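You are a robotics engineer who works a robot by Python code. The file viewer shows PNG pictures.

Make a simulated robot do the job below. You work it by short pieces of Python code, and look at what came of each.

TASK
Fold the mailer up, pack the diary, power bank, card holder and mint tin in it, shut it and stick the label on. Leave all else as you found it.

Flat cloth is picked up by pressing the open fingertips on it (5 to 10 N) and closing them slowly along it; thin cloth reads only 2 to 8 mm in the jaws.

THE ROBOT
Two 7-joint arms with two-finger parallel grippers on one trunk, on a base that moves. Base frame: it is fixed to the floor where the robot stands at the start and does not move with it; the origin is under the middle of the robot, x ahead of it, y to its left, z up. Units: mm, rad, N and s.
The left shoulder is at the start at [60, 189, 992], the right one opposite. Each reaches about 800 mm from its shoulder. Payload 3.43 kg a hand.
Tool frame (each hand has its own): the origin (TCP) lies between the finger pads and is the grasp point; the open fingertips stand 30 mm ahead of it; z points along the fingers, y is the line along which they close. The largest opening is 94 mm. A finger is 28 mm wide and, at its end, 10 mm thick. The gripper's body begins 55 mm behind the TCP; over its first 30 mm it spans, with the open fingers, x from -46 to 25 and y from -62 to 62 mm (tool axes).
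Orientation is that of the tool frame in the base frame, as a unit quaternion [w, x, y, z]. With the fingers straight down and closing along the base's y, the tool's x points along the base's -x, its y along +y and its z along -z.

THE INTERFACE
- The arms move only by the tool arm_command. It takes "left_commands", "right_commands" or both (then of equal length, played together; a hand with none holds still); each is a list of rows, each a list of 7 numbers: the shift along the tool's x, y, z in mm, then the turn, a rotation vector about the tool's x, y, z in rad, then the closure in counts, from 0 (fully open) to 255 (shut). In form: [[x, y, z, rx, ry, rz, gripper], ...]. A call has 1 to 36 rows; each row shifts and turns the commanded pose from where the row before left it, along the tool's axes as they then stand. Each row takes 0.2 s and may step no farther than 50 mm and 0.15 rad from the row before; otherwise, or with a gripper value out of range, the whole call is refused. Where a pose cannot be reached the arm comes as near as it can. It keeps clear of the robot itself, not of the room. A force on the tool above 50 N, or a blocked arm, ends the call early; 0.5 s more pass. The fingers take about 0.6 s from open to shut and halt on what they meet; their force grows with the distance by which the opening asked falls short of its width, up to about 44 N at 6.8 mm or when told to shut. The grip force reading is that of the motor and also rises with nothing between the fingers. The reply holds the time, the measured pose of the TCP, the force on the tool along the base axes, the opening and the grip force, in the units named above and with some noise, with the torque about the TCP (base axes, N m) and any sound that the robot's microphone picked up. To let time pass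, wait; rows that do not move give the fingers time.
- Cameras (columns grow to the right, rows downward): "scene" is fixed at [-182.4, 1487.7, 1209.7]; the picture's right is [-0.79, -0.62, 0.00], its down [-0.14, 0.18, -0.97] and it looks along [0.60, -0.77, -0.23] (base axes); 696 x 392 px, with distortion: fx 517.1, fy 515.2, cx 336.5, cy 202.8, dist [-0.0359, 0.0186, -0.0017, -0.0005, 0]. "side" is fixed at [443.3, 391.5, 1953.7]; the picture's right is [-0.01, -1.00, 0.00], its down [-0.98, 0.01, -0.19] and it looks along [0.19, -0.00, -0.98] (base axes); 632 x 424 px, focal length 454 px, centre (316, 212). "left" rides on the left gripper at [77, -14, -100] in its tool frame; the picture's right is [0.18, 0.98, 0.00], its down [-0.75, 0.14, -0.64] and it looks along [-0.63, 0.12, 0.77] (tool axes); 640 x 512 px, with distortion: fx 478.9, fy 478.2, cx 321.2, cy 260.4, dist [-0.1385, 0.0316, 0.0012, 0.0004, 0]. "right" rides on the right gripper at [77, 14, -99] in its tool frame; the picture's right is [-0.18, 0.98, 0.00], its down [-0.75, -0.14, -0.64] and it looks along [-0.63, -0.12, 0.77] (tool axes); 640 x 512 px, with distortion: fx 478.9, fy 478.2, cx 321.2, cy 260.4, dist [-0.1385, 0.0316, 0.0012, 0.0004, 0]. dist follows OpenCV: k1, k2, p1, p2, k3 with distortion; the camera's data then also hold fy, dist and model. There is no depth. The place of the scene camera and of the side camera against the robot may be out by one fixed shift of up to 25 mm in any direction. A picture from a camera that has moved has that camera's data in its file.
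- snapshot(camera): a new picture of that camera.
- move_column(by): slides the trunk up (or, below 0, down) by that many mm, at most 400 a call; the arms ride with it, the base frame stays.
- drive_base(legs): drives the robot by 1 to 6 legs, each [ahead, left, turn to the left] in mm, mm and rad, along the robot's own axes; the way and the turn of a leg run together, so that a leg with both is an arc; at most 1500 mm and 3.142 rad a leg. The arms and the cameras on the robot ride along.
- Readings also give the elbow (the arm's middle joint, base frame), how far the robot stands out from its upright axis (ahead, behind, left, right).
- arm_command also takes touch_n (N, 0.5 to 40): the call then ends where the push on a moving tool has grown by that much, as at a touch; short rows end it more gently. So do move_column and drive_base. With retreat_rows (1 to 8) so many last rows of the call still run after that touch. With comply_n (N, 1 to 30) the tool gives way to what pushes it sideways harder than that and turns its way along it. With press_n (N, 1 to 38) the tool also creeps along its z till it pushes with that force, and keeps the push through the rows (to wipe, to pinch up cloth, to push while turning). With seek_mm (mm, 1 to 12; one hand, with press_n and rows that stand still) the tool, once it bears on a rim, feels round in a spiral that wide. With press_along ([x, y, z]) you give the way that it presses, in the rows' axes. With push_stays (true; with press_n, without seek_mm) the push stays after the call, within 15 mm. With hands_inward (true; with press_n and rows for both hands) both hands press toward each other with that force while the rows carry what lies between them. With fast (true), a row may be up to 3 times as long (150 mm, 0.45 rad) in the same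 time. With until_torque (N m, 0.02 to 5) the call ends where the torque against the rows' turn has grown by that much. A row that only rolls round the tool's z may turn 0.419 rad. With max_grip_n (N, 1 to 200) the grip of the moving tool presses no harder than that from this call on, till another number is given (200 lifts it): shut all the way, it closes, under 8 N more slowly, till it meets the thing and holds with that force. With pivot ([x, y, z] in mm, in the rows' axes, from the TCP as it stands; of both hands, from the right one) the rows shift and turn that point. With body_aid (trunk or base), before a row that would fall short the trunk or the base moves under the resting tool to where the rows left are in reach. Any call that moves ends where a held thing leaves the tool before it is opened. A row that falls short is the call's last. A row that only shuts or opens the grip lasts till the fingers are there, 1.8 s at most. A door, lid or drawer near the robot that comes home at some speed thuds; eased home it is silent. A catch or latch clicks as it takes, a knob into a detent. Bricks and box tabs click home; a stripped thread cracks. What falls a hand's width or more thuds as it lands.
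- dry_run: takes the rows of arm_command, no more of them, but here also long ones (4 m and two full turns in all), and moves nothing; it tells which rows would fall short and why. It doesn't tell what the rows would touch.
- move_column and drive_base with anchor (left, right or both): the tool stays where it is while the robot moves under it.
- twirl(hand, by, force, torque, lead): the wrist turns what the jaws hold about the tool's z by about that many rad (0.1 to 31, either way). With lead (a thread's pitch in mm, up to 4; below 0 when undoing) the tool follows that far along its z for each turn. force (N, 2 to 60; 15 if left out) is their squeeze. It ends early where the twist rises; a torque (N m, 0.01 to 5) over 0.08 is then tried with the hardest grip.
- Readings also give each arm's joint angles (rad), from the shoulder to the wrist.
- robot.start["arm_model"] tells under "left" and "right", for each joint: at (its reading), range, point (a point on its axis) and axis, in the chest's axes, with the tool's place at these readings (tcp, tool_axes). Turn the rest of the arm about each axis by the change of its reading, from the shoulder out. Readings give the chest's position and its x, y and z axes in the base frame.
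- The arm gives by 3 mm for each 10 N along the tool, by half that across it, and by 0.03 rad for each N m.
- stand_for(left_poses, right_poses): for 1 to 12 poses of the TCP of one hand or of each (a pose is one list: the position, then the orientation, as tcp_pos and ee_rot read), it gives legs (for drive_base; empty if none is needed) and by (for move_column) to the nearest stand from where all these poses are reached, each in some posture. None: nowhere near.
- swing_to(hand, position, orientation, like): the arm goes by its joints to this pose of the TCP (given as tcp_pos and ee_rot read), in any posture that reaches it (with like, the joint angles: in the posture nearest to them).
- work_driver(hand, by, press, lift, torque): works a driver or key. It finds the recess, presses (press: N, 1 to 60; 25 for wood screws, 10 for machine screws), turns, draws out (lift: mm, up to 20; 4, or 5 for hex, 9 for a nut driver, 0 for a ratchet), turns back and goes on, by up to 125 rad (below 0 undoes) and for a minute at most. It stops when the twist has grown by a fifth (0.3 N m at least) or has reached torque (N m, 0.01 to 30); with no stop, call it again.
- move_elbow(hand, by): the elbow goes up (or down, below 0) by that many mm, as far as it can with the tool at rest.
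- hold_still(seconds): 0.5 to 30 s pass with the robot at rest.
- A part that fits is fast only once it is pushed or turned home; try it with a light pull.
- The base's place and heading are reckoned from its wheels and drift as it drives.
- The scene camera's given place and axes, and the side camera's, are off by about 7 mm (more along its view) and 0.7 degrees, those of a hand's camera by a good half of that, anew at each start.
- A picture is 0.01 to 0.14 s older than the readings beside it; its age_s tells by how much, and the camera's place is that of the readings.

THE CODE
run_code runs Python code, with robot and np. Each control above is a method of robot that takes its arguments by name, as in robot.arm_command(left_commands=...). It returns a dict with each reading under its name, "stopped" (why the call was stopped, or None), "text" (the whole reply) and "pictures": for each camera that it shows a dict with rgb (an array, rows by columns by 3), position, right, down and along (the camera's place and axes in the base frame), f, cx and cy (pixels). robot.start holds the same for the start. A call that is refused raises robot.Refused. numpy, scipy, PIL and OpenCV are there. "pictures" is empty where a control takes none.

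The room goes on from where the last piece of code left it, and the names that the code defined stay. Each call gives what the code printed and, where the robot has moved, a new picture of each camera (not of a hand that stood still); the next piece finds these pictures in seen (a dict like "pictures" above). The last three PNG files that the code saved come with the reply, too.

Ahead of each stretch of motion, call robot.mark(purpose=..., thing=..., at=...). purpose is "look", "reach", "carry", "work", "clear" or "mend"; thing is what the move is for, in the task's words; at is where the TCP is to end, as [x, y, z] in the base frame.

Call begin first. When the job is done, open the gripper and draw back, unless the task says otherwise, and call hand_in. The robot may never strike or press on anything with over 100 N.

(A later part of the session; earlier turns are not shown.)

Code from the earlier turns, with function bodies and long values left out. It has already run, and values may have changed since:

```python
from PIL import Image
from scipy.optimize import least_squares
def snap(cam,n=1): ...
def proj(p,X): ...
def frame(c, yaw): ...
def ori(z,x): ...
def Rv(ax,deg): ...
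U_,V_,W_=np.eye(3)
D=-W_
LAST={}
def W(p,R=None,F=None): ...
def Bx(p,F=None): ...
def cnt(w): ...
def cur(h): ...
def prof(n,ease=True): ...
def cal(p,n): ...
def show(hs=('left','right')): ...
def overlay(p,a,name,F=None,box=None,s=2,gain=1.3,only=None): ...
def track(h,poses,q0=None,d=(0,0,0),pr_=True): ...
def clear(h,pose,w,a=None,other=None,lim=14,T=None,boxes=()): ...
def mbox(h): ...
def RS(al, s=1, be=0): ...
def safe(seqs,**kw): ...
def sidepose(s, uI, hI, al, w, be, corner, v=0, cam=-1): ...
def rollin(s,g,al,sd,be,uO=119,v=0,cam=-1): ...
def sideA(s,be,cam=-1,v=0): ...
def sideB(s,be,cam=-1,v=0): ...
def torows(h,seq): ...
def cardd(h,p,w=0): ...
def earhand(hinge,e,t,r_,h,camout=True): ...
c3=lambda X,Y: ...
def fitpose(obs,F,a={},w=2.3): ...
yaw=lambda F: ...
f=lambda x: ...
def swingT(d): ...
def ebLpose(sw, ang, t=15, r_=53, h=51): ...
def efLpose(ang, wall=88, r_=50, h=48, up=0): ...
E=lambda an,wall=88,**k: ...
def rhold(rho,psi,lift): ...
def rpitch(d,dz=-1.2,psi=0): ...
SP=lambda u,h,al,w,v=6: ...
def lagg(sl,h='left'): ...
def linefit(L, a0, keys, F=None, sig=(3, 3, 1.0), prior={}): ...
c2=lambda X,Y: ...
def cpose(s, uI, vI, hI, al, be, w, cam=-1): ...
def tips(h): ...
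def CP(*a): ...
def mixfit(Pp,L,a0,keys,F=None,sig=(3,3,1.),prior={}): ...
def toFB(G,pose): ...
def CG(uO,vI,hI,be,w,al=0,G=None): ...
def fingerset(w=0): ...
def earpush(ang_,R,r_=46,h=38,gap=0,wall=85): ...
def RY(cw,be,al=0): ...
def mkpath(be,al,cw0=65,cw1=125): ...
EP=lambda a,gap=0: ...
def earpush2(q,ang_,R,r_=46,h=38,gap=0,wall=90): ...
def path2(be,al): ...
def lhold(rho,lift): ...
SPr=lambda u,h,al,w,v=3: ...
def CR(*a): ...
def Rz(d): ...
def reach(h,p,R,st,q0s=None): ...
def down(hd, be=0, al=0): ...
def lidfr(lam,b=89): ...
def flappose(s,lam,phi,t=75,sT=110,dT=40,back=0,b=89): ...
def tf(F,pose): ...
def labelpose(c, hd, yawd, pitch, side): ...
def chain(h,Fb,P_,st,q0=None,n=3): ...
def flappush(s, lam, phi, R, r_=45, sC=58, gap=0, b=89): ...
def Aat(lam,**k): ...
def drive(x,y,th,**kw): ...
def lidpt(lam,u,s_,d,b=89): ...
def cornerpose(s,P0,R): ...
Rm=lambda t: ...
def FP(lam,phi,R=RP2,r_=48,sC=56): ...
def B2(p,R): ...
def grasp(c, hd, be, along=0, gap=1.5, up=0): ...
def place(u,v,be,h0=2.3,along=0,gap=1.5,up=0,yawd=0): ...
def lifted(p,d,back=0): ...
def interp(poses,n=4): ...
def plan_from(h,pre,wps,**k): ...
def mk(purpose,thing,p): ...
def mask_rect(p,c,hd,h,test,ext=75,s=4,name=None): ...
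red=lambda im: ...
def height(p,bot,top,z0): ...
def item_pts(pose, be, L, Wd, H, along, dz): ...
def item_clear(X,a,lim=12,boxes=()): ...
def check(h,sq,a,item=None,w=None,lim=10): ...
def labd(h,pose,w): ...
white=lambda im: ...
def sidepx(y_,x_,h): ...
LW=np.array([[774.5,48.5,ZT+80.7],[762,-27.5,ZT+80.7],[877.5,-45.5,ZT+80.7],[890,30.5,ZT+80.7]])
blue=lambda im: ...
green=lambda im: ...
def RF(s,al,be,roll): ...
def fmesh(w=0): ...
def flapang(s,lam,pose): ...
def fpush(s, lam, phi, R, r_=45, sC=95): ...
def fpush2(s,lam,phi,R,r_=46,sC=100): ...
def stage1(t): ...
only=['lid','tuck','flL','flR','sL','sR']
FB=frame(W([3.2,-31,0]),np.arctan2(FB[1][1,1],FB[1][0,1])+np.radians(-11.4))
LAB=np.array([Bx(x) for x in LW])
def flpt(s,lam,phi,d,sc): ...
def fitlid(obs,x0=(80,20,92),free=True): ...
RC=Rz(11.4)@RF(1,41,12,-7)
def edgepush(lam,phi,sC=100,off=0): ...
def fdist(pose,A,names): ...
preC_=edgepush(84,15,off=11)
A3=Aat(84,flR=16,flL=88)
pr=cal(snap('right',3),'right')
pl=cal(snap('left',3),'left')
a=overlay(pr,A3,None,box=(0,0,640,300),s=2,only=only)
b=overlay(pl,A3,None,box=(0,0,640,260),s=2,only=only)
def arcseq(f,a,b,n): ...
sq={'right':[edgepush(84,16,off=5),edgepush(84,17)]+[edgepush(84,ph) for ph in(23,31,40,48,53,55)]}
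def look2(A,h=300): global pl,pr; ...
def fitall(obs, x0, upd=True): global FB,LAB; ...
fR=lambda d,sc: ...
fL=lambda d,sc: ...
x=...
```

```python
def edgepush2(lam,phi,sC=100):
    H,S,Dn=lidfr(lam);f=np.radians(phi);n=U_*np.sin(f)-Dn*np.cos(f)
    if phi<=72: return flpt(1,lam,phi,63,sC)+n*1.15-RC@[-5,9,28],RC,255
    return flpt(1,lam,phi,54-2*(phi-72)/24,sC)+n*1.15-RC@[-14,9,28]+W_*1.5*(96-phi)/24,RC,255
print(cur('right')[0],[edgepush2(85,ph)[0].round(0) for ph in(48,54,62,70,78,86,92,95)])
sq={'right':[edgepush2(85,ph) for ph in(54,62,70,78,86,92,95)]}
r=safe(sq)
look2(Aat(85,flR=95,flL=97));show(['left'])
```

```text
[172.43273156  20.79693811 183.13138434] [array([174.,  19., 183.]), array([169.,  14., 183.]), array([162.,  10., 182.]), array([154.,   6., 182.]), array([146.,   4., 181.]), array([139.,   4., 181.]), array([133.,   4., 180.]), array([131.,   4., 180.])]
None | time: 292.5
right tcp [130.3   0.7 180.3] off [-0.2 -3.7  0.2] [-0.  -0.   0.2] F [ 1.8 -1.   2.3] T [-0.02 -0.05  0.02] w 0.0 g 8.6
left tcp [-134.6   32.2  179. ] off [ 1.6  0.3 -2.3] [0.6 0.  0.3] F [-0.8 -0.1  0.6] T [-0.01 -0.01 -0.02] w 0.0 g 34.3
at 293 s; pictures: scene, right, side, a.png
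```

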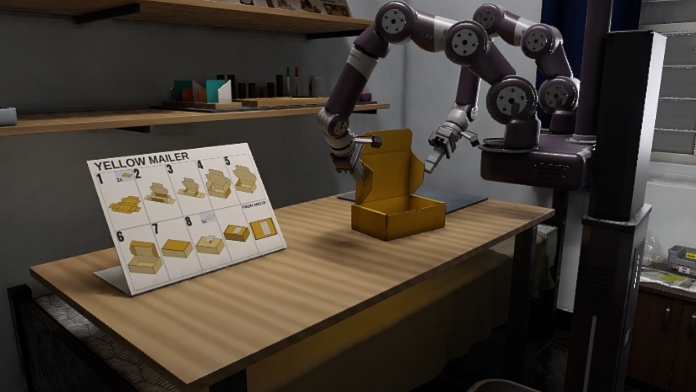

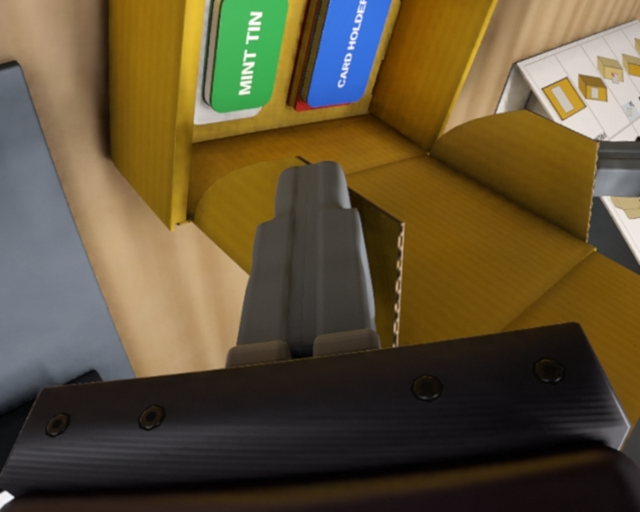

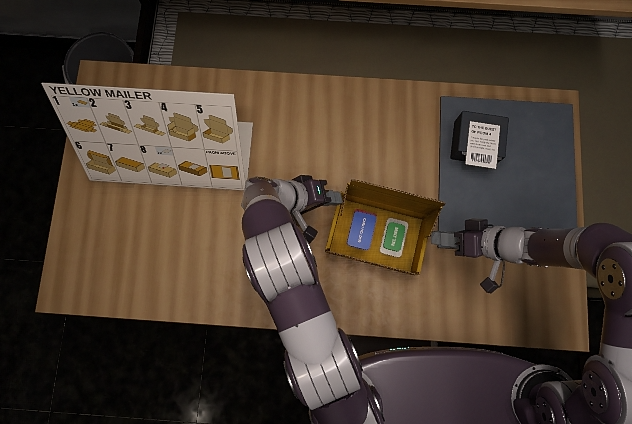

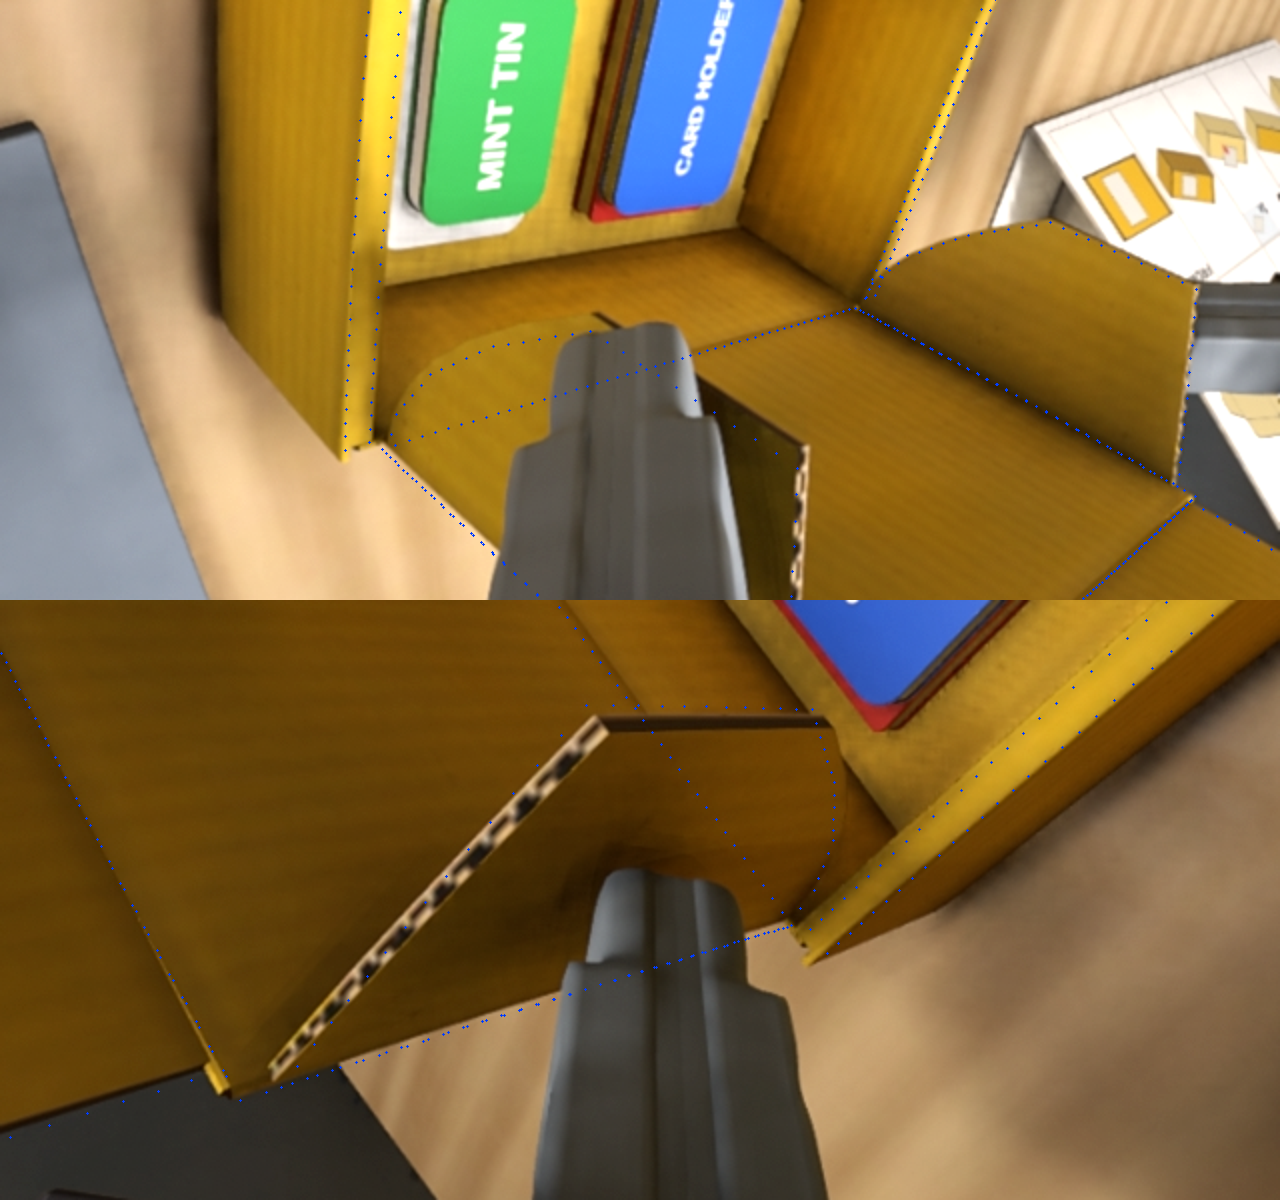

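```python
x=fitall([(pr,[117.2,75,75],c2(344,460)),(pr,[117.2,75,0],c2(223,320)),(pr,[-107.95,72.45,2.3],c2(738,227)),(pr,fR(63,115.7),c2(806,446)),(pr,fR(63,64.7),c2(598,314)),(pr,fL(63,115.7),c2(1196,286)),(pr,fL(63,64.7),c2(1052,218)),(pr,fL(0,144.2),c2(1191,498)),
 (pl,[-117.2,75,75],c2(808,365)),(pl,[-117.2,75,0],c2(941,310)),(pl,fL(63,115.7),c2(602,123)),(pl,fL(63,64.7),c2(828,122)),(pl,fL(0,144.2),c2(226,492))],(85,96,95))
lam0=x[3]
print(flapang(-1,lam0,mbox('left')),flapang(1,lam0,mbox('right')))
CT={'right':np.array([-14,9,28.]),'left':np.array([14,-9,28.])}
H0=lidfr(90)[0]
def lower(h,lam):
    pm,Rm=mbox(h);pc,Rc=cur(h);P0=pm+Rm@CT[h];P=H0+Rv(U_,lam0-lam)@(P0-H0)
    return pc+P-P0,Rc,255
for lam in(70,55,46,43,40):
    A=Aat(lam,flR=96,flL=95);o=[]
    for h,n in(('right','R'),('left','L')):
        q=lower(h,lam);qm=(q[0]+mbox(h)[0]-cur(h)[0],q[1]);o+=[q[0].round(0),fdist(qm,A,['s'+n,'o'+n]),[c for c in clear(h,qm,0,A,lim=12) if c[0]!='f']]
    print(lam,o)
```

```text
[-0.2  0.4 -0.8 84.3 97.9 94.6] [-1.9  0.1 -2.9 -1.  -3.  -1.2 -0.1  0.1  0.1  0.7 -0.9 -0.1 -1.4  1.4
 -0.  -0.8  1.2  0.8  3.3 -0.3  1.   0.2 -0.4  0.8  2.9  0.4]
(np.float64(91.2), 37, 95, [14.0, -9.0, 28.0]) (np.float64(95.1), 54, 101, [-14.0, 9.0, 28.0])
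70 [array([131., -16., 162.]), [56, 56], [], array([-136.,    8.,  167.]), [63, 63], []]
55 [array([131., -33., 137.]), [32, 32], [], array([-136.,   -9.,  147.]), [43, 43], []]
46 [array([131., -40., 120.]), [16, 16], [], array([-136.,  -17.,  133.]), [29, 29], []]
43 [array([131., -41., 115.]), [10, 10], [], array([-136.,  -19.,  128.]), [25, 25], []]
40 [array([131., -43., 109.]), [5, 5], [], array([-136.,  -21.,  123.]), [20, 20], []]
at 293 s; pictures: none, as the robot has not moved
```

```python
ls=[lam0+(42.5-lam0)*t for t in prof(11)]
sq={h:[lower(h,l) for l in ls] for h in('left','right')}
mk('work','mailer',sq['right'][-1][0]);r=safe(sq)
look2(Aat(42.5,flR=97,flL=95),340)
```

```text
None | time: 295.2
left tcp [-134.7  -18.6  127. ] off [ 1.7  1.2 -0.4] [0.6 0.  0.3] F [-0.2  0.7 -0.8] T [ 0.01 -0.01  0.  ] w 0.0 g 33.9
right tcp [130.5 -41.2 113. ] off [-0.1  0.4 -0.6] [-0.  -0.   0.2] F [ 0.5 -0.1  0.2] T [ 0.01 -0.01  0.03] w 0.0 g 7.8
at 295 s; pictures: scene, right, left, side, a.png
```

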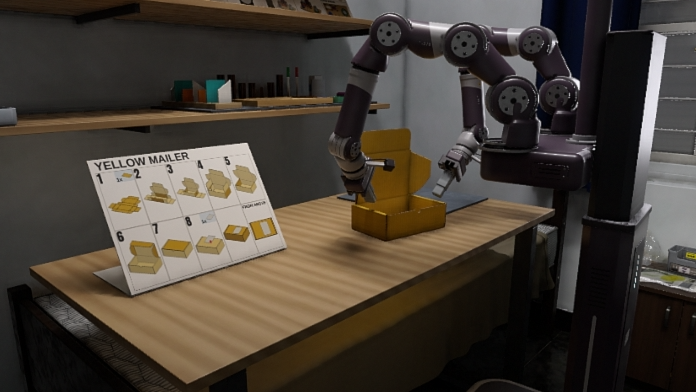

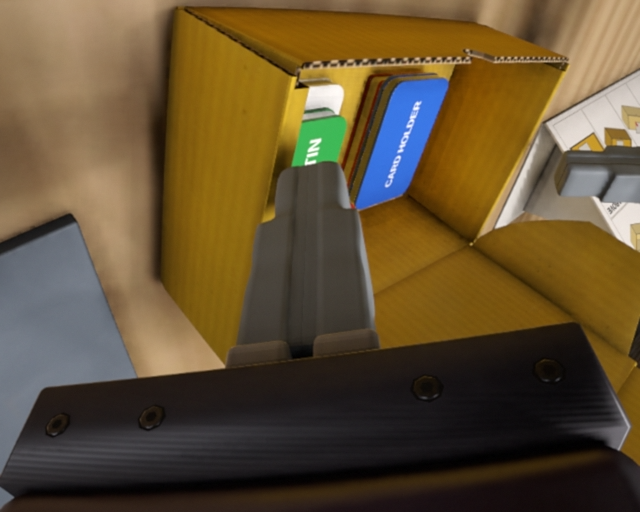

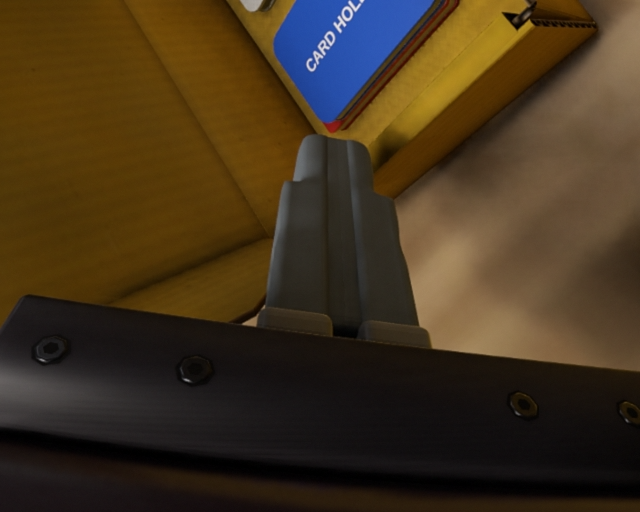

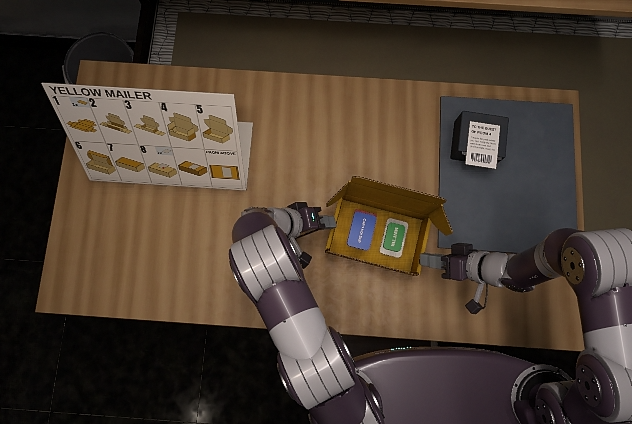

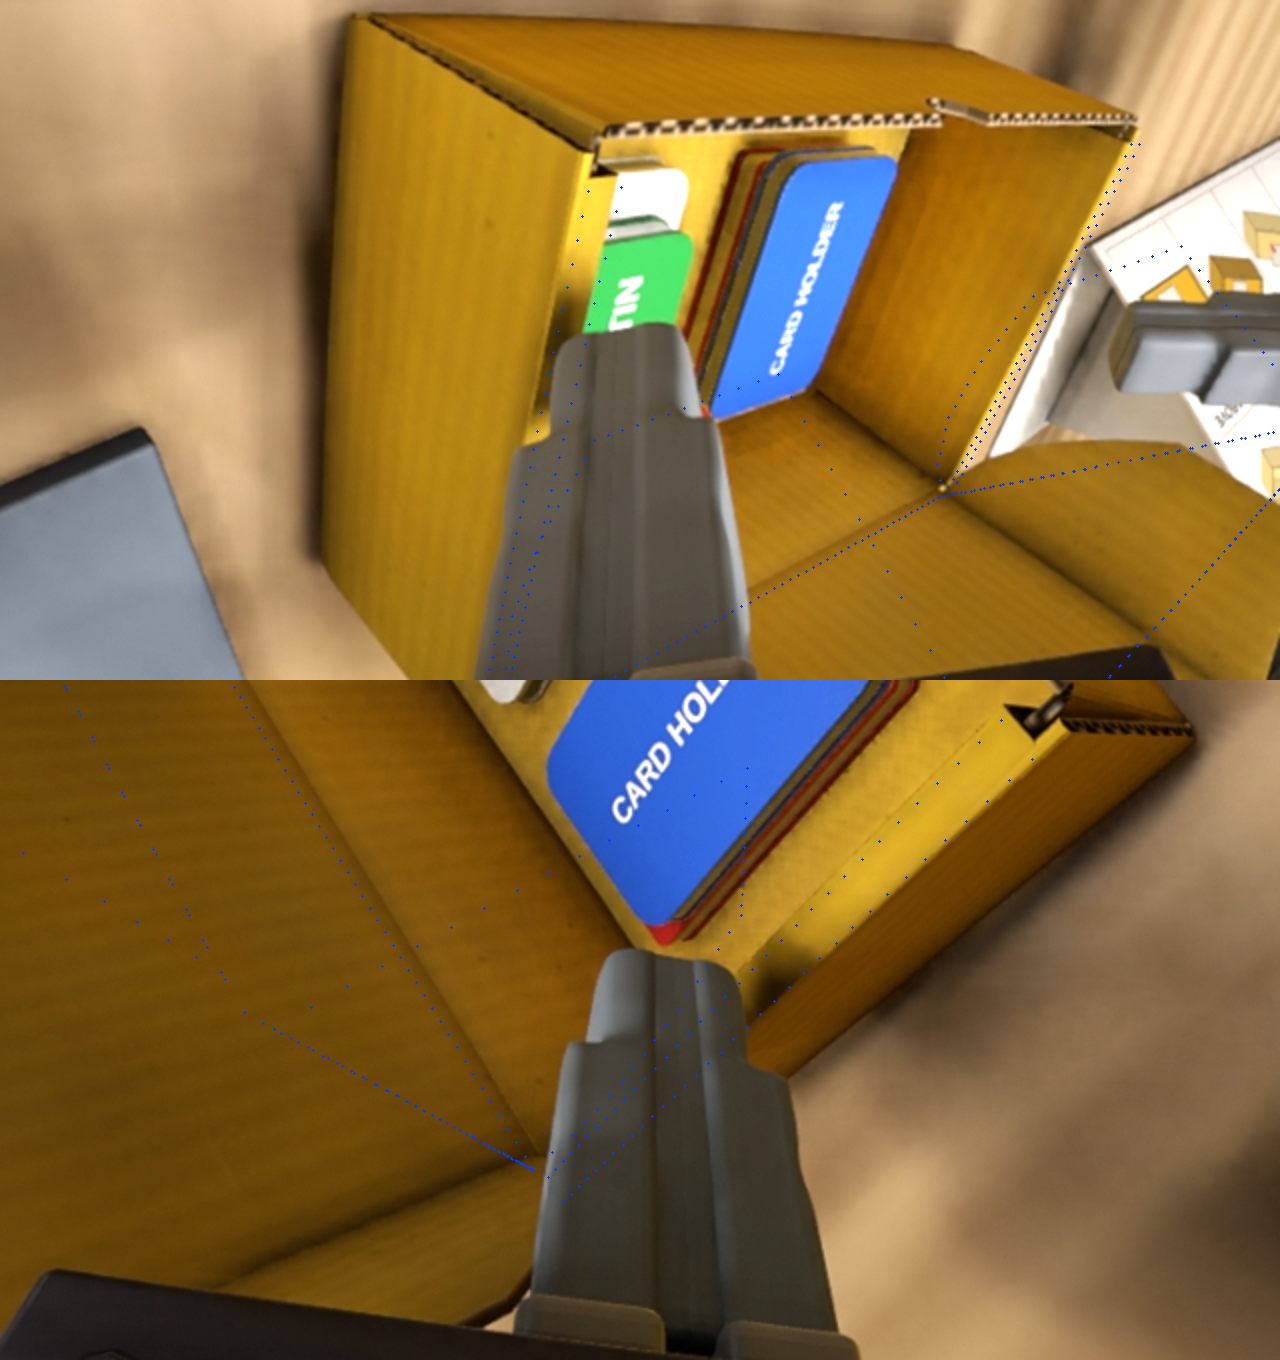

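```python
ps=cal(snap('side',8),'side');pc=cal(snap('scene',8),'scene')
A4=Aat(88,flR=52,flL=55)
overlay(ps,A4,'a.png',box=(305,160,480,285),s=7,only=only+['f']);overlay(pc,A4,'b.png',box=(335,115,465,250),s=7,only=only+['f'])
a=overlay(pr,A4,None,box=(160,0,640,400),s=2,only=only+['f']);b=overlay(pl,A4,None,box=(0,0,480,400),s=2,only=only+['f'],gain=1.8)
Image.fromarray(np.hstack([a,b])).save('c.png')
```

```text
at 295 s; pictures: a.png, b.png, c.png
```

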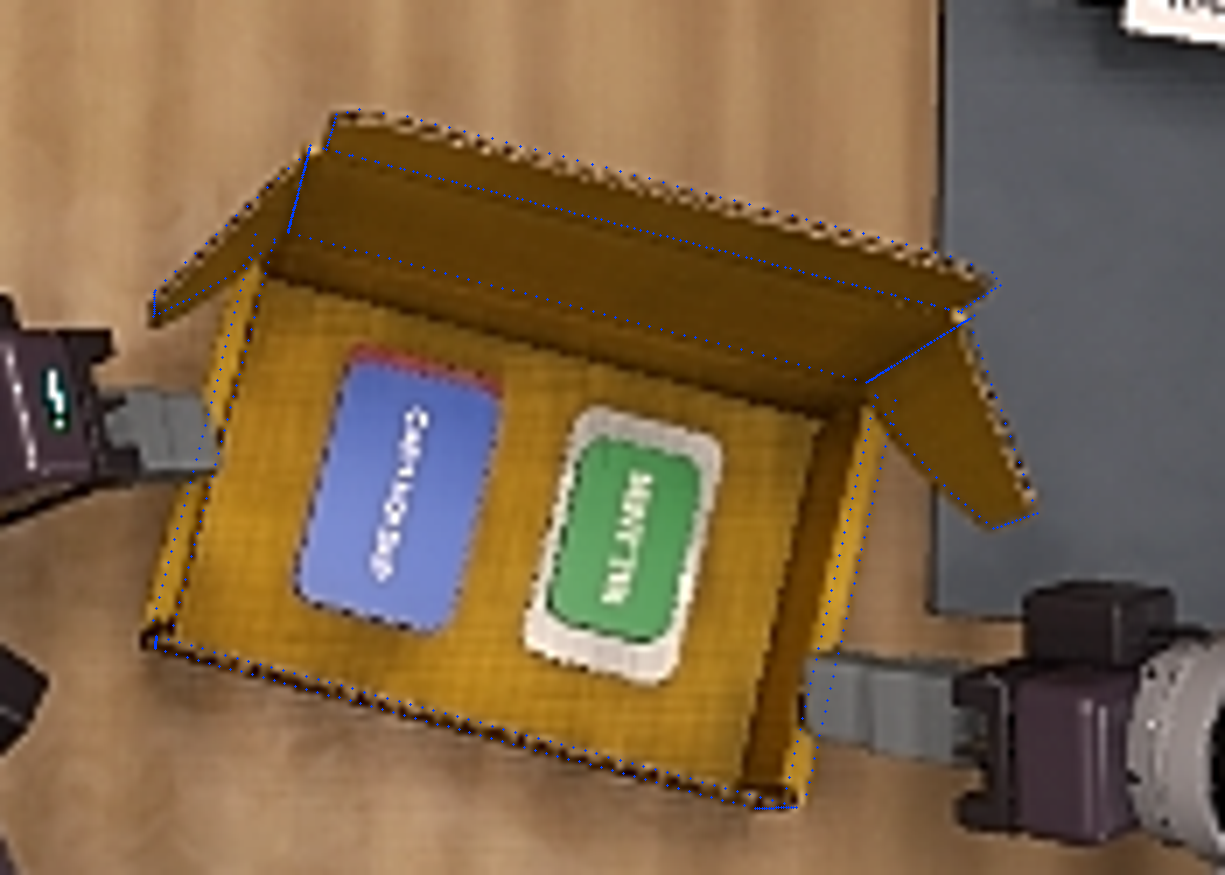

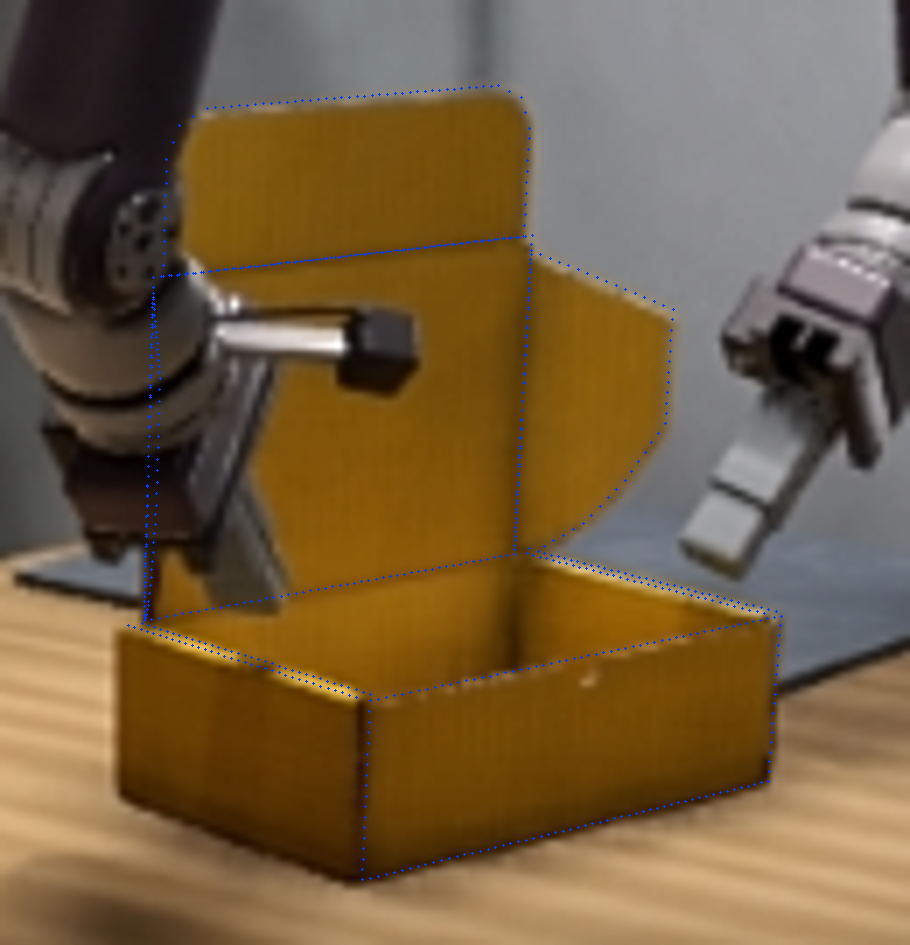

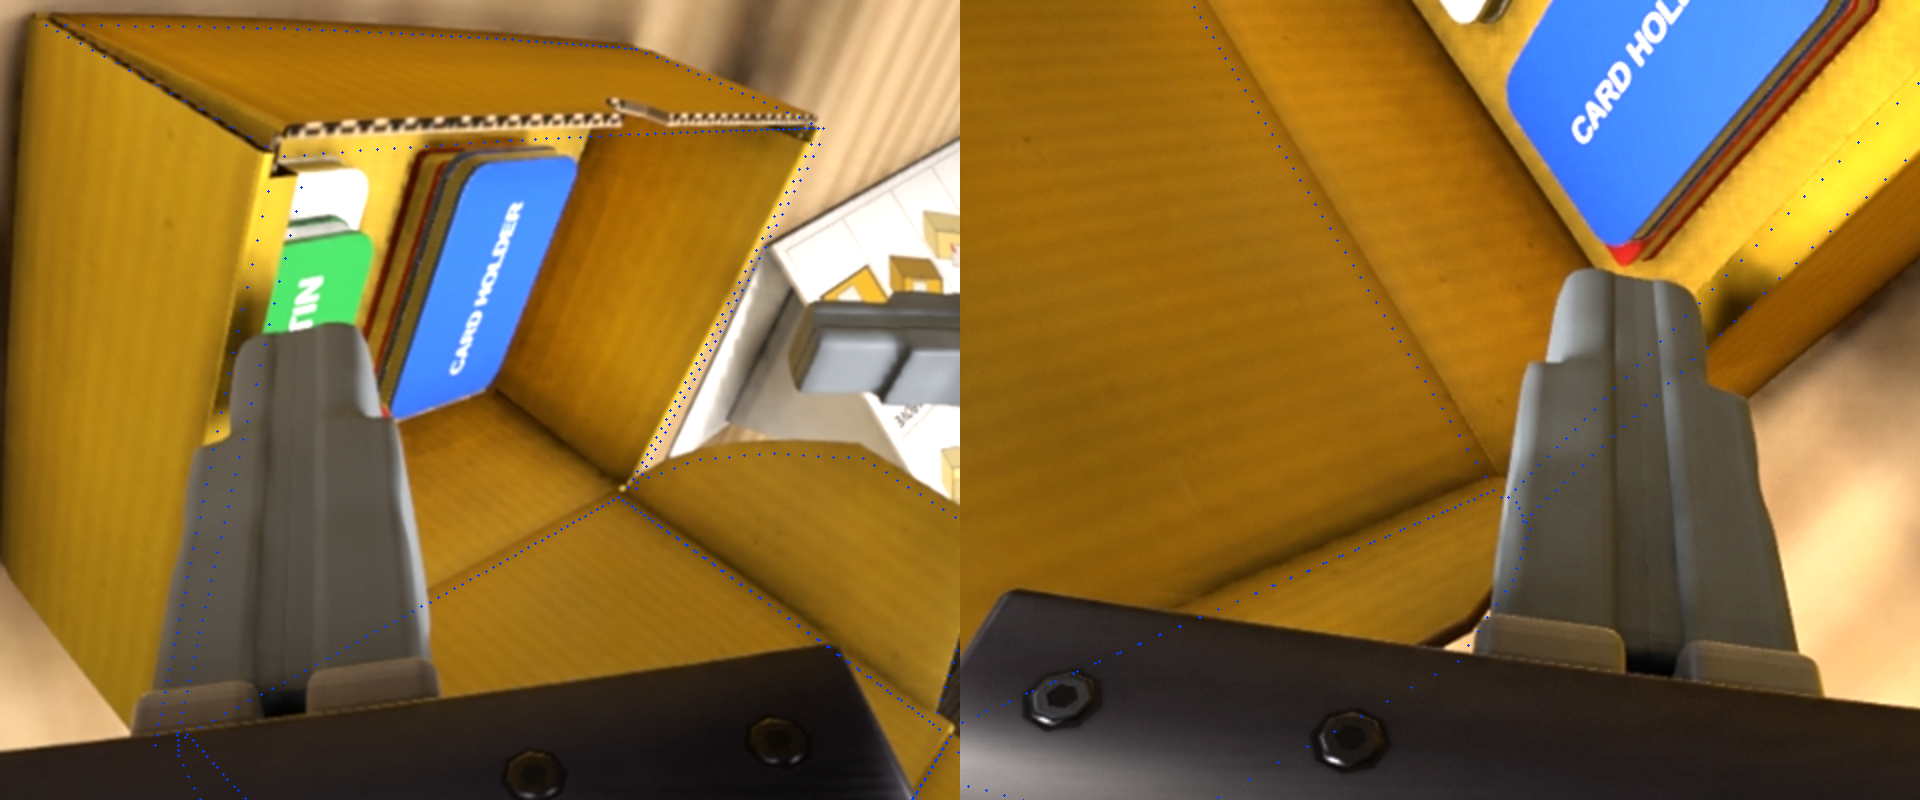

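```python
def pinchL(lam,phi,rel=30,sT=100,dT=48,back=0):
    # left hand on the left flap: finger tips' centre at (sT,dT), fingers slanting by rel from the lid's plane, camera on the free-edge side
    H,S,Dn=lidfr(lam);f=np.radians(phi);e=-U_*np.cos(f)+Dn*np.sin(f);a=np.radians(rel)
    z=-S*np.cos(a)-e*np.sin(a);R=ori(z,e)
    return flpt(-1,lam,phi,dT,sT)-(30+back)*z,R
def RV(be,al=0): return Rv(U_,be)@Rv(V_,al)@ori(D,U_)
def tuckpt(lam,th,t,off=1.15):
    H,S,Dn=lidfr(lam);a=np.radians(th);T=S*np.cos(a)+Dn*np.sin(a);n=S*np.sin(a)-Dn*np.cos(a)
    return H+144.2*S+t*T+off*n
print(RV(30).round(2))
PL=[pinchL(87.5,56,back=40),pinchL(87.5,56),pinchL(87.5,94),pinchL(65,94),pinchL(45,94),pinchL(45,94,back=50)]
for dz in(0,60,120):
  for dv in(0,-50):
    d=FB[1].T@np.array([dv,0,dz])
    o=track('left',interp([mbox('left')]+PL,3),d=d,pr_=False)
    print(dz,dv,'L',[round(max(e for q,e in o[i:i+3]),1) for i in range(0,len(o),3)],[o[i][0].round(1).tolist() for i in(5,8,11,14)])
    for al in(0,20):
        PR=[]
        for lam,th,be,t in((45,0,10,55),(45,45,20,52),(45,78,30,48),(35,108,35,40),(21,108,40,40)):
            R=RV(be,al);PR.append((tuckpt(lam,th,t)+U_*15-R@[0,np.sign(-R[1,1])*22,30],R))
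        o=track('right',interp([mbox('right')]+PR,3),d=d,pr_=False)
        print('     R',al,[round(max(e for q,e in o[i:i+3]),1) for i in range(0,len(o),3)],[o[i][0].round(1).tolist() for i in(2,8,14)])
print(Bx(LAST['chest position']),LAST.keys())
```

```text
[[ 1.    0.    0.  ]
 [ 0.   -0.87  0.5 ]
 [ 0.   -0.5  -0.87]]
0 0 L [np.float64(0.0), np.float64(0.0), np.float64(0.0), np.float64(0.0), np.float64(0.0), np.float64(0.0)] [[0.3, 0.3, 0.7, 1.7, -1.9, -0.5, 0.9], [0.0, -0.3, 1.3, 1.6, -1.1, -0.1, 0.9], [0.2, -0.3, 1.6, 1.7, -0.4, -0.9, 0.1], [0.4, 0.4, 1.6, 1.5, -0.6, -1.6, -0.1]]
     R 0 [np.float64(0.0), np.float64(0.0), np.float64(0.0), np.float64(0.0), np.float64(0.0)] [[-0.8, 0.5, 0.0, 1.9, -0.3, 0.6, -0.3], [-1.0, 0.5, 0.4, 1.9, -1.2, 0.5, 0.8], [-1.1, 0.6, 0.6, 1.7, -1.5, 0.7, 1.2]]
     R 20 [np.float64(0.0), np.float64(0.0), np.float64(0.0), np.float64(0.0), np.float64(0.0)] [[-0.7, 0.4, -0.0, 2.3, 0.7, 0.1, -1.3], [-0.9, 0.4, 0.4, 2.1, 0.7, -0.5, -1.2], [-1.0, 0.6, 0.6, 2.0, 0.7, -0.8, -1.1]]
0 -50 L [np.float64(0.0), np.float64(0.0), np.float64(0.0), np.float64(0.0), np.float64(0.0), np.float64(0.0)] [[0.3, 0.4, 0.6, 1.6, -2.0, -0.5, 1.0], [0.0, 0.0, 1.1, 1.5, -1.3, -0.1, 1.1], [0.2, -0.2, 1.6, 1.5, -0.5, -0.7, 0.2], [0.3, 0.3, 1.6, 1.3, -0.5, -1.4, -0.0]]
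     R 0 [np.float64(0.0), np.float64(0.0), np.float64(0.0), np.float64(0.0), np.float64(0.0)] [[-0.7, 0.6, 0.1, 1.8, -0.2, 0.7, -0.4], [-0.9, 0.5, 0.4, 1.8, -1.1, 0.5, 0.6], [-1.0, 0.6, 0.6, 1.6, -1.5, 0.7, 1.1]]
     R 20 [np.float64(0.0), np.float64(0.0), np.float64(0.0), np.float64(0.0), np.float64(0.0)] [[-0.6, 0.5, 0.1, 2.0, 0.5, 0.2, -1.2], [-0.8, 0.6, 0.2, 2.1, 0.6, -0.4, -1.2], [-0.9, 0.8, 0.3, 2.0, 0.6, -0.8, -1.2]]
60 0 L [np.float64(0.0), np.float64(0.0), np.float64(0.0), np.float64(0.0), np.float64(0.0), np.float64(0.0)] [[0.3, 0.3, 0.9, 1.5, -1.7, -0.5, 0.7], [0.0, -0.2, 1.6, 1.3, -0.8, -0.2, 0.6], [0.2, 0.1, 1.6, 1.5, -0.4, -1.0, 0.0], [0.4, 0.7, 1.6, 1.2, -0.6, -1.6, -0.1]]
     R 0 [np.float64(18.4), np.float64(4.3), np.float64(0.0), np.float64(0.0), np.float64(0.0)] [[-0.9, 0.8, -0.2, 2.2, 2.5, -0.4, -3.0], [-1.0, 0.9, -0.1, 2.1, 1.6, -0.5, -2.0], [-1.1, 1.1, 0.0, 2.0, 1.4, -0.7, -1.6]]
     R 20 [np.float64(0.0), np.float64(0.0), np.float64(0.0), np.float64(0.0), np.float64(0.0)] [[-0.7, 0.3, 0.5, 2.0, 2.0, 0.1, -2.6], [-0.9, -0.2, 1.6, 1.3, 1.2, -0.3, -1.8], [-1.0, 0.2, 1.6, 1.1, 0.9, -0.6, -1.4]]
60 -50 L [np.float64(0.0), np.float64(0.0), np.float64(0.0), np.float64(0.0), np.float64(0.0), np.float64(0.0)] [[0.3, 0.5, 0.7, 1.4, -1.9, -0.5, 0.8], [0.0, 0.0, 1.4, 1.2, -1.0, -0.1, 0.8], [0.2, 0.1, 1.6, 1.3, -0.4, -0.9, 0.1], [0.3, 0.6, 1.6, 1.0, -0.5, -1.5, -0.0]]
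     R 0 [np.float64(0.0), np.float64(0.0), np.float64(0.0), np.float64(0.0), np.float64(0.0)] [[-0.7, 0.7, 0.1, 1.8, -0.3, 0.5, -0.3], [-0.9, 0.6, 0.5, 1.6, -1.3, 0.5, 0.8], [-1.0, 0.8, 0.7, 1.4, -1.6, 0.7, 1.2]]
     R 20 [np.float64(0.0), np.float64(0.0), np.float64(0.0), np.float64(0.0), np.float64(0.0)] [[-0.6, 0.6, 0.1, 2.0, 1.4, 0.1, -2.1], [-0.8, -0.1, 1.6, 1.1, 1.3, -0.2, -2.0], [-0.9, 0.3, 1.6, 0.9, 0.9, -0.5, -1.5]]
120 0 L [np.float64(0.0), np.float64(0.0), np.float64(0.0), np.float64(0.0), np.float64(0.0), np.float64(0.0)] [[0.3, 0.5, 1.0, 1.3, -1.6, -0.5, 0.5], [0.0, 0.0, 1.6, 1.2, -0.5, -0.3, 0.3], [0.2, 0.4, 1.6, 1.3, -0.4, -1.1, -0.0], [0.4, 1.0, 1.6, 0.9, -0.6, -1.6, -0.1]]
     R 0 [np.float64(6.1), np.float64(0.0), np.float64(0.0), np.float64(0.0), np.float64(0.0)] [[-0.8, 0.9, -0.2, 2.1, 2.5, -0.3, -3.0], [-1.0, 1.1, -0.0, 2.0, 1.4, -0.5, -1.7], [-1.1, 1.3, 0.0, 1.8, 1.3, -0.7, -1.5]]
     R 20 [np.float64(0.0), np.float64(0.0), np.float64(0.0), np.float64(0.0), np.float64(0.0)] [[-0.7, 0.2, 1.0, 1.6, 2.3, 0.1, -3.0], [-0.9, 0.1, 1.6, 1.1, 0.9, -0.4, -1.4], [-1.0, 0.5, 1.6, 0.9, 0.9, -0.7, -1.3]]
120 -50 L [np.float64(0.0), np.float64(0.0), np.float64(0.0), np.float64(0.0), np.float64(0.0), np.float64(0.0)] [[0.3, 0.7, 0.8, 1.3, -1.7, -0.5, 0.7], [0.0, 0.2, 1.6, 1.0, -0.8, -0.2, 0.6], [0.2, 0.4, 1.6, 1.1, -0.4, -0.9, 0.0], [0.3, 1.0, 1.6, 0.7, -0.5, -1.4, -0.0]]
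     R 0 [np.float64(18.5), np.float64(4.8), np.float64(0.0), np.float64(0.0), np.float64(0.0)] [[-0.8, 1.0, -0.2, 2.0, 2.4, -0.3, -3.0], [-0.9, 1.1, -0.1, 1.9, 1.5, -0.5, -1.9], [-1.0, 1.3, -0.0, 1.8, 1.3, -0.7, -1.7]]
     R 20 [np.float64(0.0), np.float64(0.0), np.float64(0.0), np.float64(0.0), np.float64(0.0)] [[-0.6, 0.5, 0.6, 1.7, 1.9, 0.1, -2.7], [-0.8, 0.2, 1.6, 0.9, 0.9, -0.3, -1.6], [-0.9, 0.6, 1.6, 0.7, 0.8, -0.6, -1.5]]
[ 183.39427819 -373.98493263  385.42688666] dict_keys(['stopped', 'text', 'time', 'left_tcp_pos', 'left_ee_rot', 'left_force', 'left_wrist_torque', 'left_gripper_width', 'left_grip_force', 'left_joint angles', 'left_elbow', 'right_tcp_pos', 'right_ee_rot', 'right_force', 'right_wrist_torque', 'right_gripper_width', 'right_grip_force', 'right_joint angles', 'right_elbow', "left joints allow a turn about the tool's z of", "right joints allow a turn about the tool's z of", 'trunk travel left (down, up)', 'robot x, y, heading', 'stands out', 'chest position', 'chest axes'])
at 295 s; pictures: none, as the robot has not moved
```

```python
PN=dict(rel=33,sT=99.5,dT=48)
RC2=Rz(12)@RF(1,41,12,-28)
def rpush(lam,phi,r_=41,sC=100): return fpush(1,lam,phi,RC2,r_,sC)
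WV=55.
def fing2(w,R):
    # 2D outlines (v,h) of the near and far finger
    X=fmesh(w)@R.T;return X[X[:,1]*0+ (fmesh(w)[:,1]*np.sign(-R[1,1]))>0],X[(fmesh(w)[:,1]*np.sign(-R[1,1]))<0]
def vpose(lam,th,t,be=None,u=8,w=WV,gap=0,al=0):
    # near finger's tip on the tuck at t; if be is None it is solved so that the far finger rests on the lid
    H,S,Dn=lidfr(lam);a=np.radians(th);n=S*np.sin(a)-Dn*np.cos(a)
    def at(be):
        R=RV(be,al);N,Fa=fing2(w,R);N=N[(N@R[:,2])>24];c=N[(N@n).argmin()];p=tuckpt(lam,th,t)-c;p[0]=u
        X=Fa+p-H;ok=(X@S)<146
        return p,R,(-(X[ok]@Dn).max()-1.15 if ok.any() else 99),(144.2-X[(X@Dn).argmax()]@S)
    if be is None:
        from scipy.optimize import brentq
        be=brentq(lambda b:at(b)[2]-gap,-15,60)
    p,R,g,a_=at(be);return p,R,cnt(w),round(be,1),round(g,1),round(a_)
for lam,th,t,be in((45,0,54,12),(45,20,54,12),(45,40,52,14),(45,60,50,14),(45,70,48,None),(45,78,46,None),(42,90,43,None),(37,102,41,None),(32,108,40,None),(28,108,40,None),(24,107,40,None),(20,104,40,None)):
    q=vpose(lam,th,t,be);A=Aat(lam,flR=90,flL=90,tuck=th)
    print(lam,th,q[0].round(0),q[3:],'tuck tip',tuckpt(lam,th,67).round(0)[1:],[c for c in clear('right',q,WV,A,other=('left',pinchL(45,92,**PN),2) if lam==45 else None,lim=10) if not(c[0]=='f' and('/tuck' in c or '/lid' in c))],[c for c in clear('left',pinchL(45,92,**PN),2,A,lim=10) if '/flL' not in c] if lam==45 else '')
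def RB(al,be): return Rv(U_,be)@Rv(-V_,al)@ori(D,-U_)
bs=(np.array([-40,76.2+16+2,62.]),RB(28,0),255)
PL=[pinchL(87.5,56,back=35,**PN),pinchL(87.5,56,**PN),pinchL(87.5,94,**PN),pinchL(65,94,**PN),pinchL(45,94,**PN),pinchL(45,94,back=40,**PN),(np.array([-175,-50,125.]),Rz(-30)@RS(0,1,55)),(np.array([-170,70,120.]),Rz(-75)@RS(0,1,38)),(np.array([-90,105,90.]),RB(30,0)),bs]
v0=vpose(45,0,54,12)
PR=[(np.array([195,-10,150.]),RC2),rpush(87.5,42),rpush(87.5,95),rpush(65,95),rpush(45,95),(np.array([150,-40,225.]),RV(14,20)),(v0[0]+W_*15,v0[1]),vpose(45,60,50,14),vpose(45,78,46),vpose(32,108,40),vpose(20,104,40)]
track('left',interp([mbox('left')]+PL,2));print();track('right',interp([mbox('right')]+PR,2))
```

```text
45 0 [  8. -35. 250.] (12, 99, -18) tuck tip [-74. 224.] [] []
45 20 [  8. -46. 235.] (12, 99, -15) tuck tip [-87. 205.] [] []
45 40 [  8. -55. 218.] (14, 99, -10) tuck tip [-94. 183.] [] []
45 60 [  8. -56. 200.] (14, np.float64(3.3), 2) tuck tip [-92. 160.] [] []
45 70 [  8. -50. 191.] (11.5, np.float64(0.0), 13) tuck tip [-88. 149.] [] []
45 78 [  8. -45. 187.] (11.6, np.float64(0.0), 20) tuck tip [-84. 140.] [] ['f-/tuck 6']
42 90 [  8. -41. 174.] (11.4, np.float64(0.0), 32) tuck tip [-78. 121.] [] 
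37 102 [  8. -38. 159.] (12.0, np.float64(-0.0), 44) tuck tip [-70. 100.] [] 
32 108 [  8. -39. 147.] (14.0, np.float64(0.0), 49) tuck tip [-65.  86.] [] 
28 108 [  8. -44. 139.] (18.0, np.float64(-0.0), 49) tuck tip [-65.  76.] [] 
24 107 [  8. -49. 131.] (22.3, np.float64(0.0), 49) tuck tip [-66.  66.] [] 
20 104 [  8. -55. 123.] (27.0, np.float64(0.0), 46) tuck tip [-69.  57.] ['f+/f 4'] 
[ 0.41  0.47  0.54  1.75 -2.05 -0.71  1.45] 0.0
[ 0.39  0.18  0.71  1.76 -1.93 -0.61  0.83] 0.0
[ 0.36  0.21  0.74  1.72 -1.88 -0.59  0.79] 0.0
[ 0.34  0.24  0.77  1.68 -1.83 -0.57  0.76] 0.0
[ 0.22 -0.    1.03  1.7  -1.39 -0.4   0.73] 0.0
[ 0.05 -0.28  1.33  1.63 -0.78 -0.19  0.58] 0.0
[ 0.12 -0.28  1.43  1.74 -0.43 -0.58  0.16] 0.0
[ 0.21 -0.25  1.63  1.71 -0.44 -0.96  0.06] 0.0
[ 0.3   0.08  1.63  1.62 -0.48 -1.35 -0.05] 0.0
[ 0.38  0.42  1.63  1.43 -0.59 -1.65 -0.14] 0.0
[ 0.48  0.42  1.63  1.49 -0.68 -1.67 -0.21] 0.0
[ 0.6   0.42  1.63  1.55 -0.8  -1.68 -0.28] 0.0
[ 0.74  0.33  1.38  1.58 -1.17 -1.22 -0.16] 0.0
[ 0.71  0.41  1.1   1.48 -1.59 -0.96  0.18] 0.0
[ 0.52  0.62  0.84  1.28 -2.   -0.92  0.48] 0.0
[ 0.35  0.91  0.56  0.97 -2.43 -1.09  0.76] 0.0
[ 0.23  0.95  0.54  0.94 -2.49 -1.04  0.78] 0.0
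[ 0.11  1.01  0.51  0.89 -2.56 -1.02  0.83] 0.0
[ 0.06  0.98  0.56  0.93 -2.53 -0.94  0.83] 0.0
[ 0.    0.96  0.6   0.96 -2.5  -0.86  0.83] 0.0

[ 0.05  0.45  0.74  2.02  1.87  0.76 -2.29] 0.0
[ 0.19  0.41  0.69  2.03  1.66  0.74 -2.37] 0.0
[ 0.12  0.44  0.57  1.99  1.57  0.73 -2.15] 0.0
[ 0.07  0.47  0.45  1.92  1.45  0.73 -1.93] 0.0
[ 0.03  0.45  0.5   1.95  1.54  0.71 -2.01] 0.0
[-0.01  0.42  0.56  1.97  1.64  0.71 -2.08] 0.0
[-0.03  0.4   0.62  1.98  1.73  0.71 -2.18] 0.0
[-0.04  0.39  0.69  1.99  1.83  0.72 -2.28] 0.0
[-0.06  0.41  0.75  1.97  1.9   0.74 -2.36] 0.0
[-0.07  0.43  0.81  1.95  1.97  0.76 -2.44] 0.0
[-0.2   0.13  0.78  2.08  1.93  0.46 -2.65] 0.0
[-0.37 -0.14  0.75  2.17  1.84  0.15 -2.8 ] 0.0
[-0.67  0.49 -0.21  2.46  2.29 -0.14 -2.97] 11.4
[-0.88  0.61 -0.21  2.13  2.49 -0.52 -2.97] 34.0
[-0.88  0.68 -0.21  2.14  2.49 -0.47 -2.97] 20.8
[-0.89  0.75 -0.21  2.13  2.49 -0.42 -2.97] 8.1
[-0.87  0.77 -0.21  2.13  2.49 -0.4  -2.97] 11.4
[-0.86  0.79 -0.21  2.12  2.48 -0.38 -2.97] 14.8
[-0.84  0.85 -0.21  2.09  2.46 -0.36 -2.97] 7.7
[-0.83  0.91 -0.21  2.06  2.45 -0.34 -2.97] 0.8
[-0.9   0.92 -0.16  2.08  2.01 -0.36 -2.47] 0.0
[-0.98  0.94 -0.1   2.08  1.7  -0.45 -2.09] 0.0
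at 295 s; pictures: none, as the robot has not moved
```

```python
PR=[(np.array([195,-10,150.]),RC2),rpush(87.5,42),rpush(87.5,95),rpush(65,95),rpush(45,95),(np.array([165,-15,205.]),RV(2,26)),(np.array([90,-20,262.]),RV(2,10)),(v0[0]+W_*15,v0[1]),vpose(45,60,50,14),vpose(45,78,46),vpose(32,108,40),vpose(24,107,40)]
track('right',interp([mbox('right')]+PR,2)[8:])
def pad(seq,n): return seq+[seq[-1]]*(n-len(seq))
L_=[(PL[0][0],PL[0][1],cnt(26))]*2+[p[:2]+(255,) for p in PL[2:5]]+[PL[4][:2]+(255,)]*5+[p[:2]+(255,) for p in PL[5:]]
R_=[p[:2]+(255,) for p in PR[:10]]+[PR[9][:2]+(255,)]*5
L_+=[L_[-1]]*2;R_+=[p[:2]+(255,) for p in PR[10:]]
r=robot.dry_run(left_commands=torows('left',L_),right_commands=torows('right',R_));print(r['text'][:1500])
print(LAST['trunk travel left (down, up)'])
```

```text
[-0.06  0.42  0.74  1.98  1.9   0.74 -2.37] 0.0
[-0.07  0.44  0.79  1.96  1.97  0.76 -2.44] 0.0
[-0.08  0.29  0.68  2.05  1.72  0.57 -2.53] 0.0
[-0.12  0.19  0.52  2.16  1.41  0.41 -2.56] 0.0
[-0.32  0.29  0.2   2.23  0.86  0.32 -1.81] 0.0
[-0.49  0.33  0.09  2.12  0.23  0.47 -1.02] 0.0
[-0.66  0.4   0.07  2.01 -0.09  0.52 -0.58] 0.0
[-0.81  0.49  0.04  1.87 -0.3   0.65 -0.27] 0.0
[-0.84  0.53  0.1   1.9  -0.39  0.55 -0.15] 0.0
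[-0.87  0.56  0.16  1.9  -0.51  0.46  0.01] 0.0
[-0.85  0.59  0.15  1.89 -0.47  0.46 -0.05] 0.0
[-0.83  0.61  0.15  1.87 -0.42  0.45 -0.12] 0.0
[-0.83  0.65  0.18  1.85 -0.52  0.4  -0.02] 0.0
[-0.83  0.68  0.23  1.81 -0.63  0.37  0.1 ] 0.0
[-0.87  0.63  0.36  1.77 -0.88  0.37  0.38] 0.0
[-0.92  0.59  0.49  1.71 -1.08  0.41  0.62] 0.0
every row is in reach
[-734.0, 256.0]
at 295 s; pictures: scene, side
```

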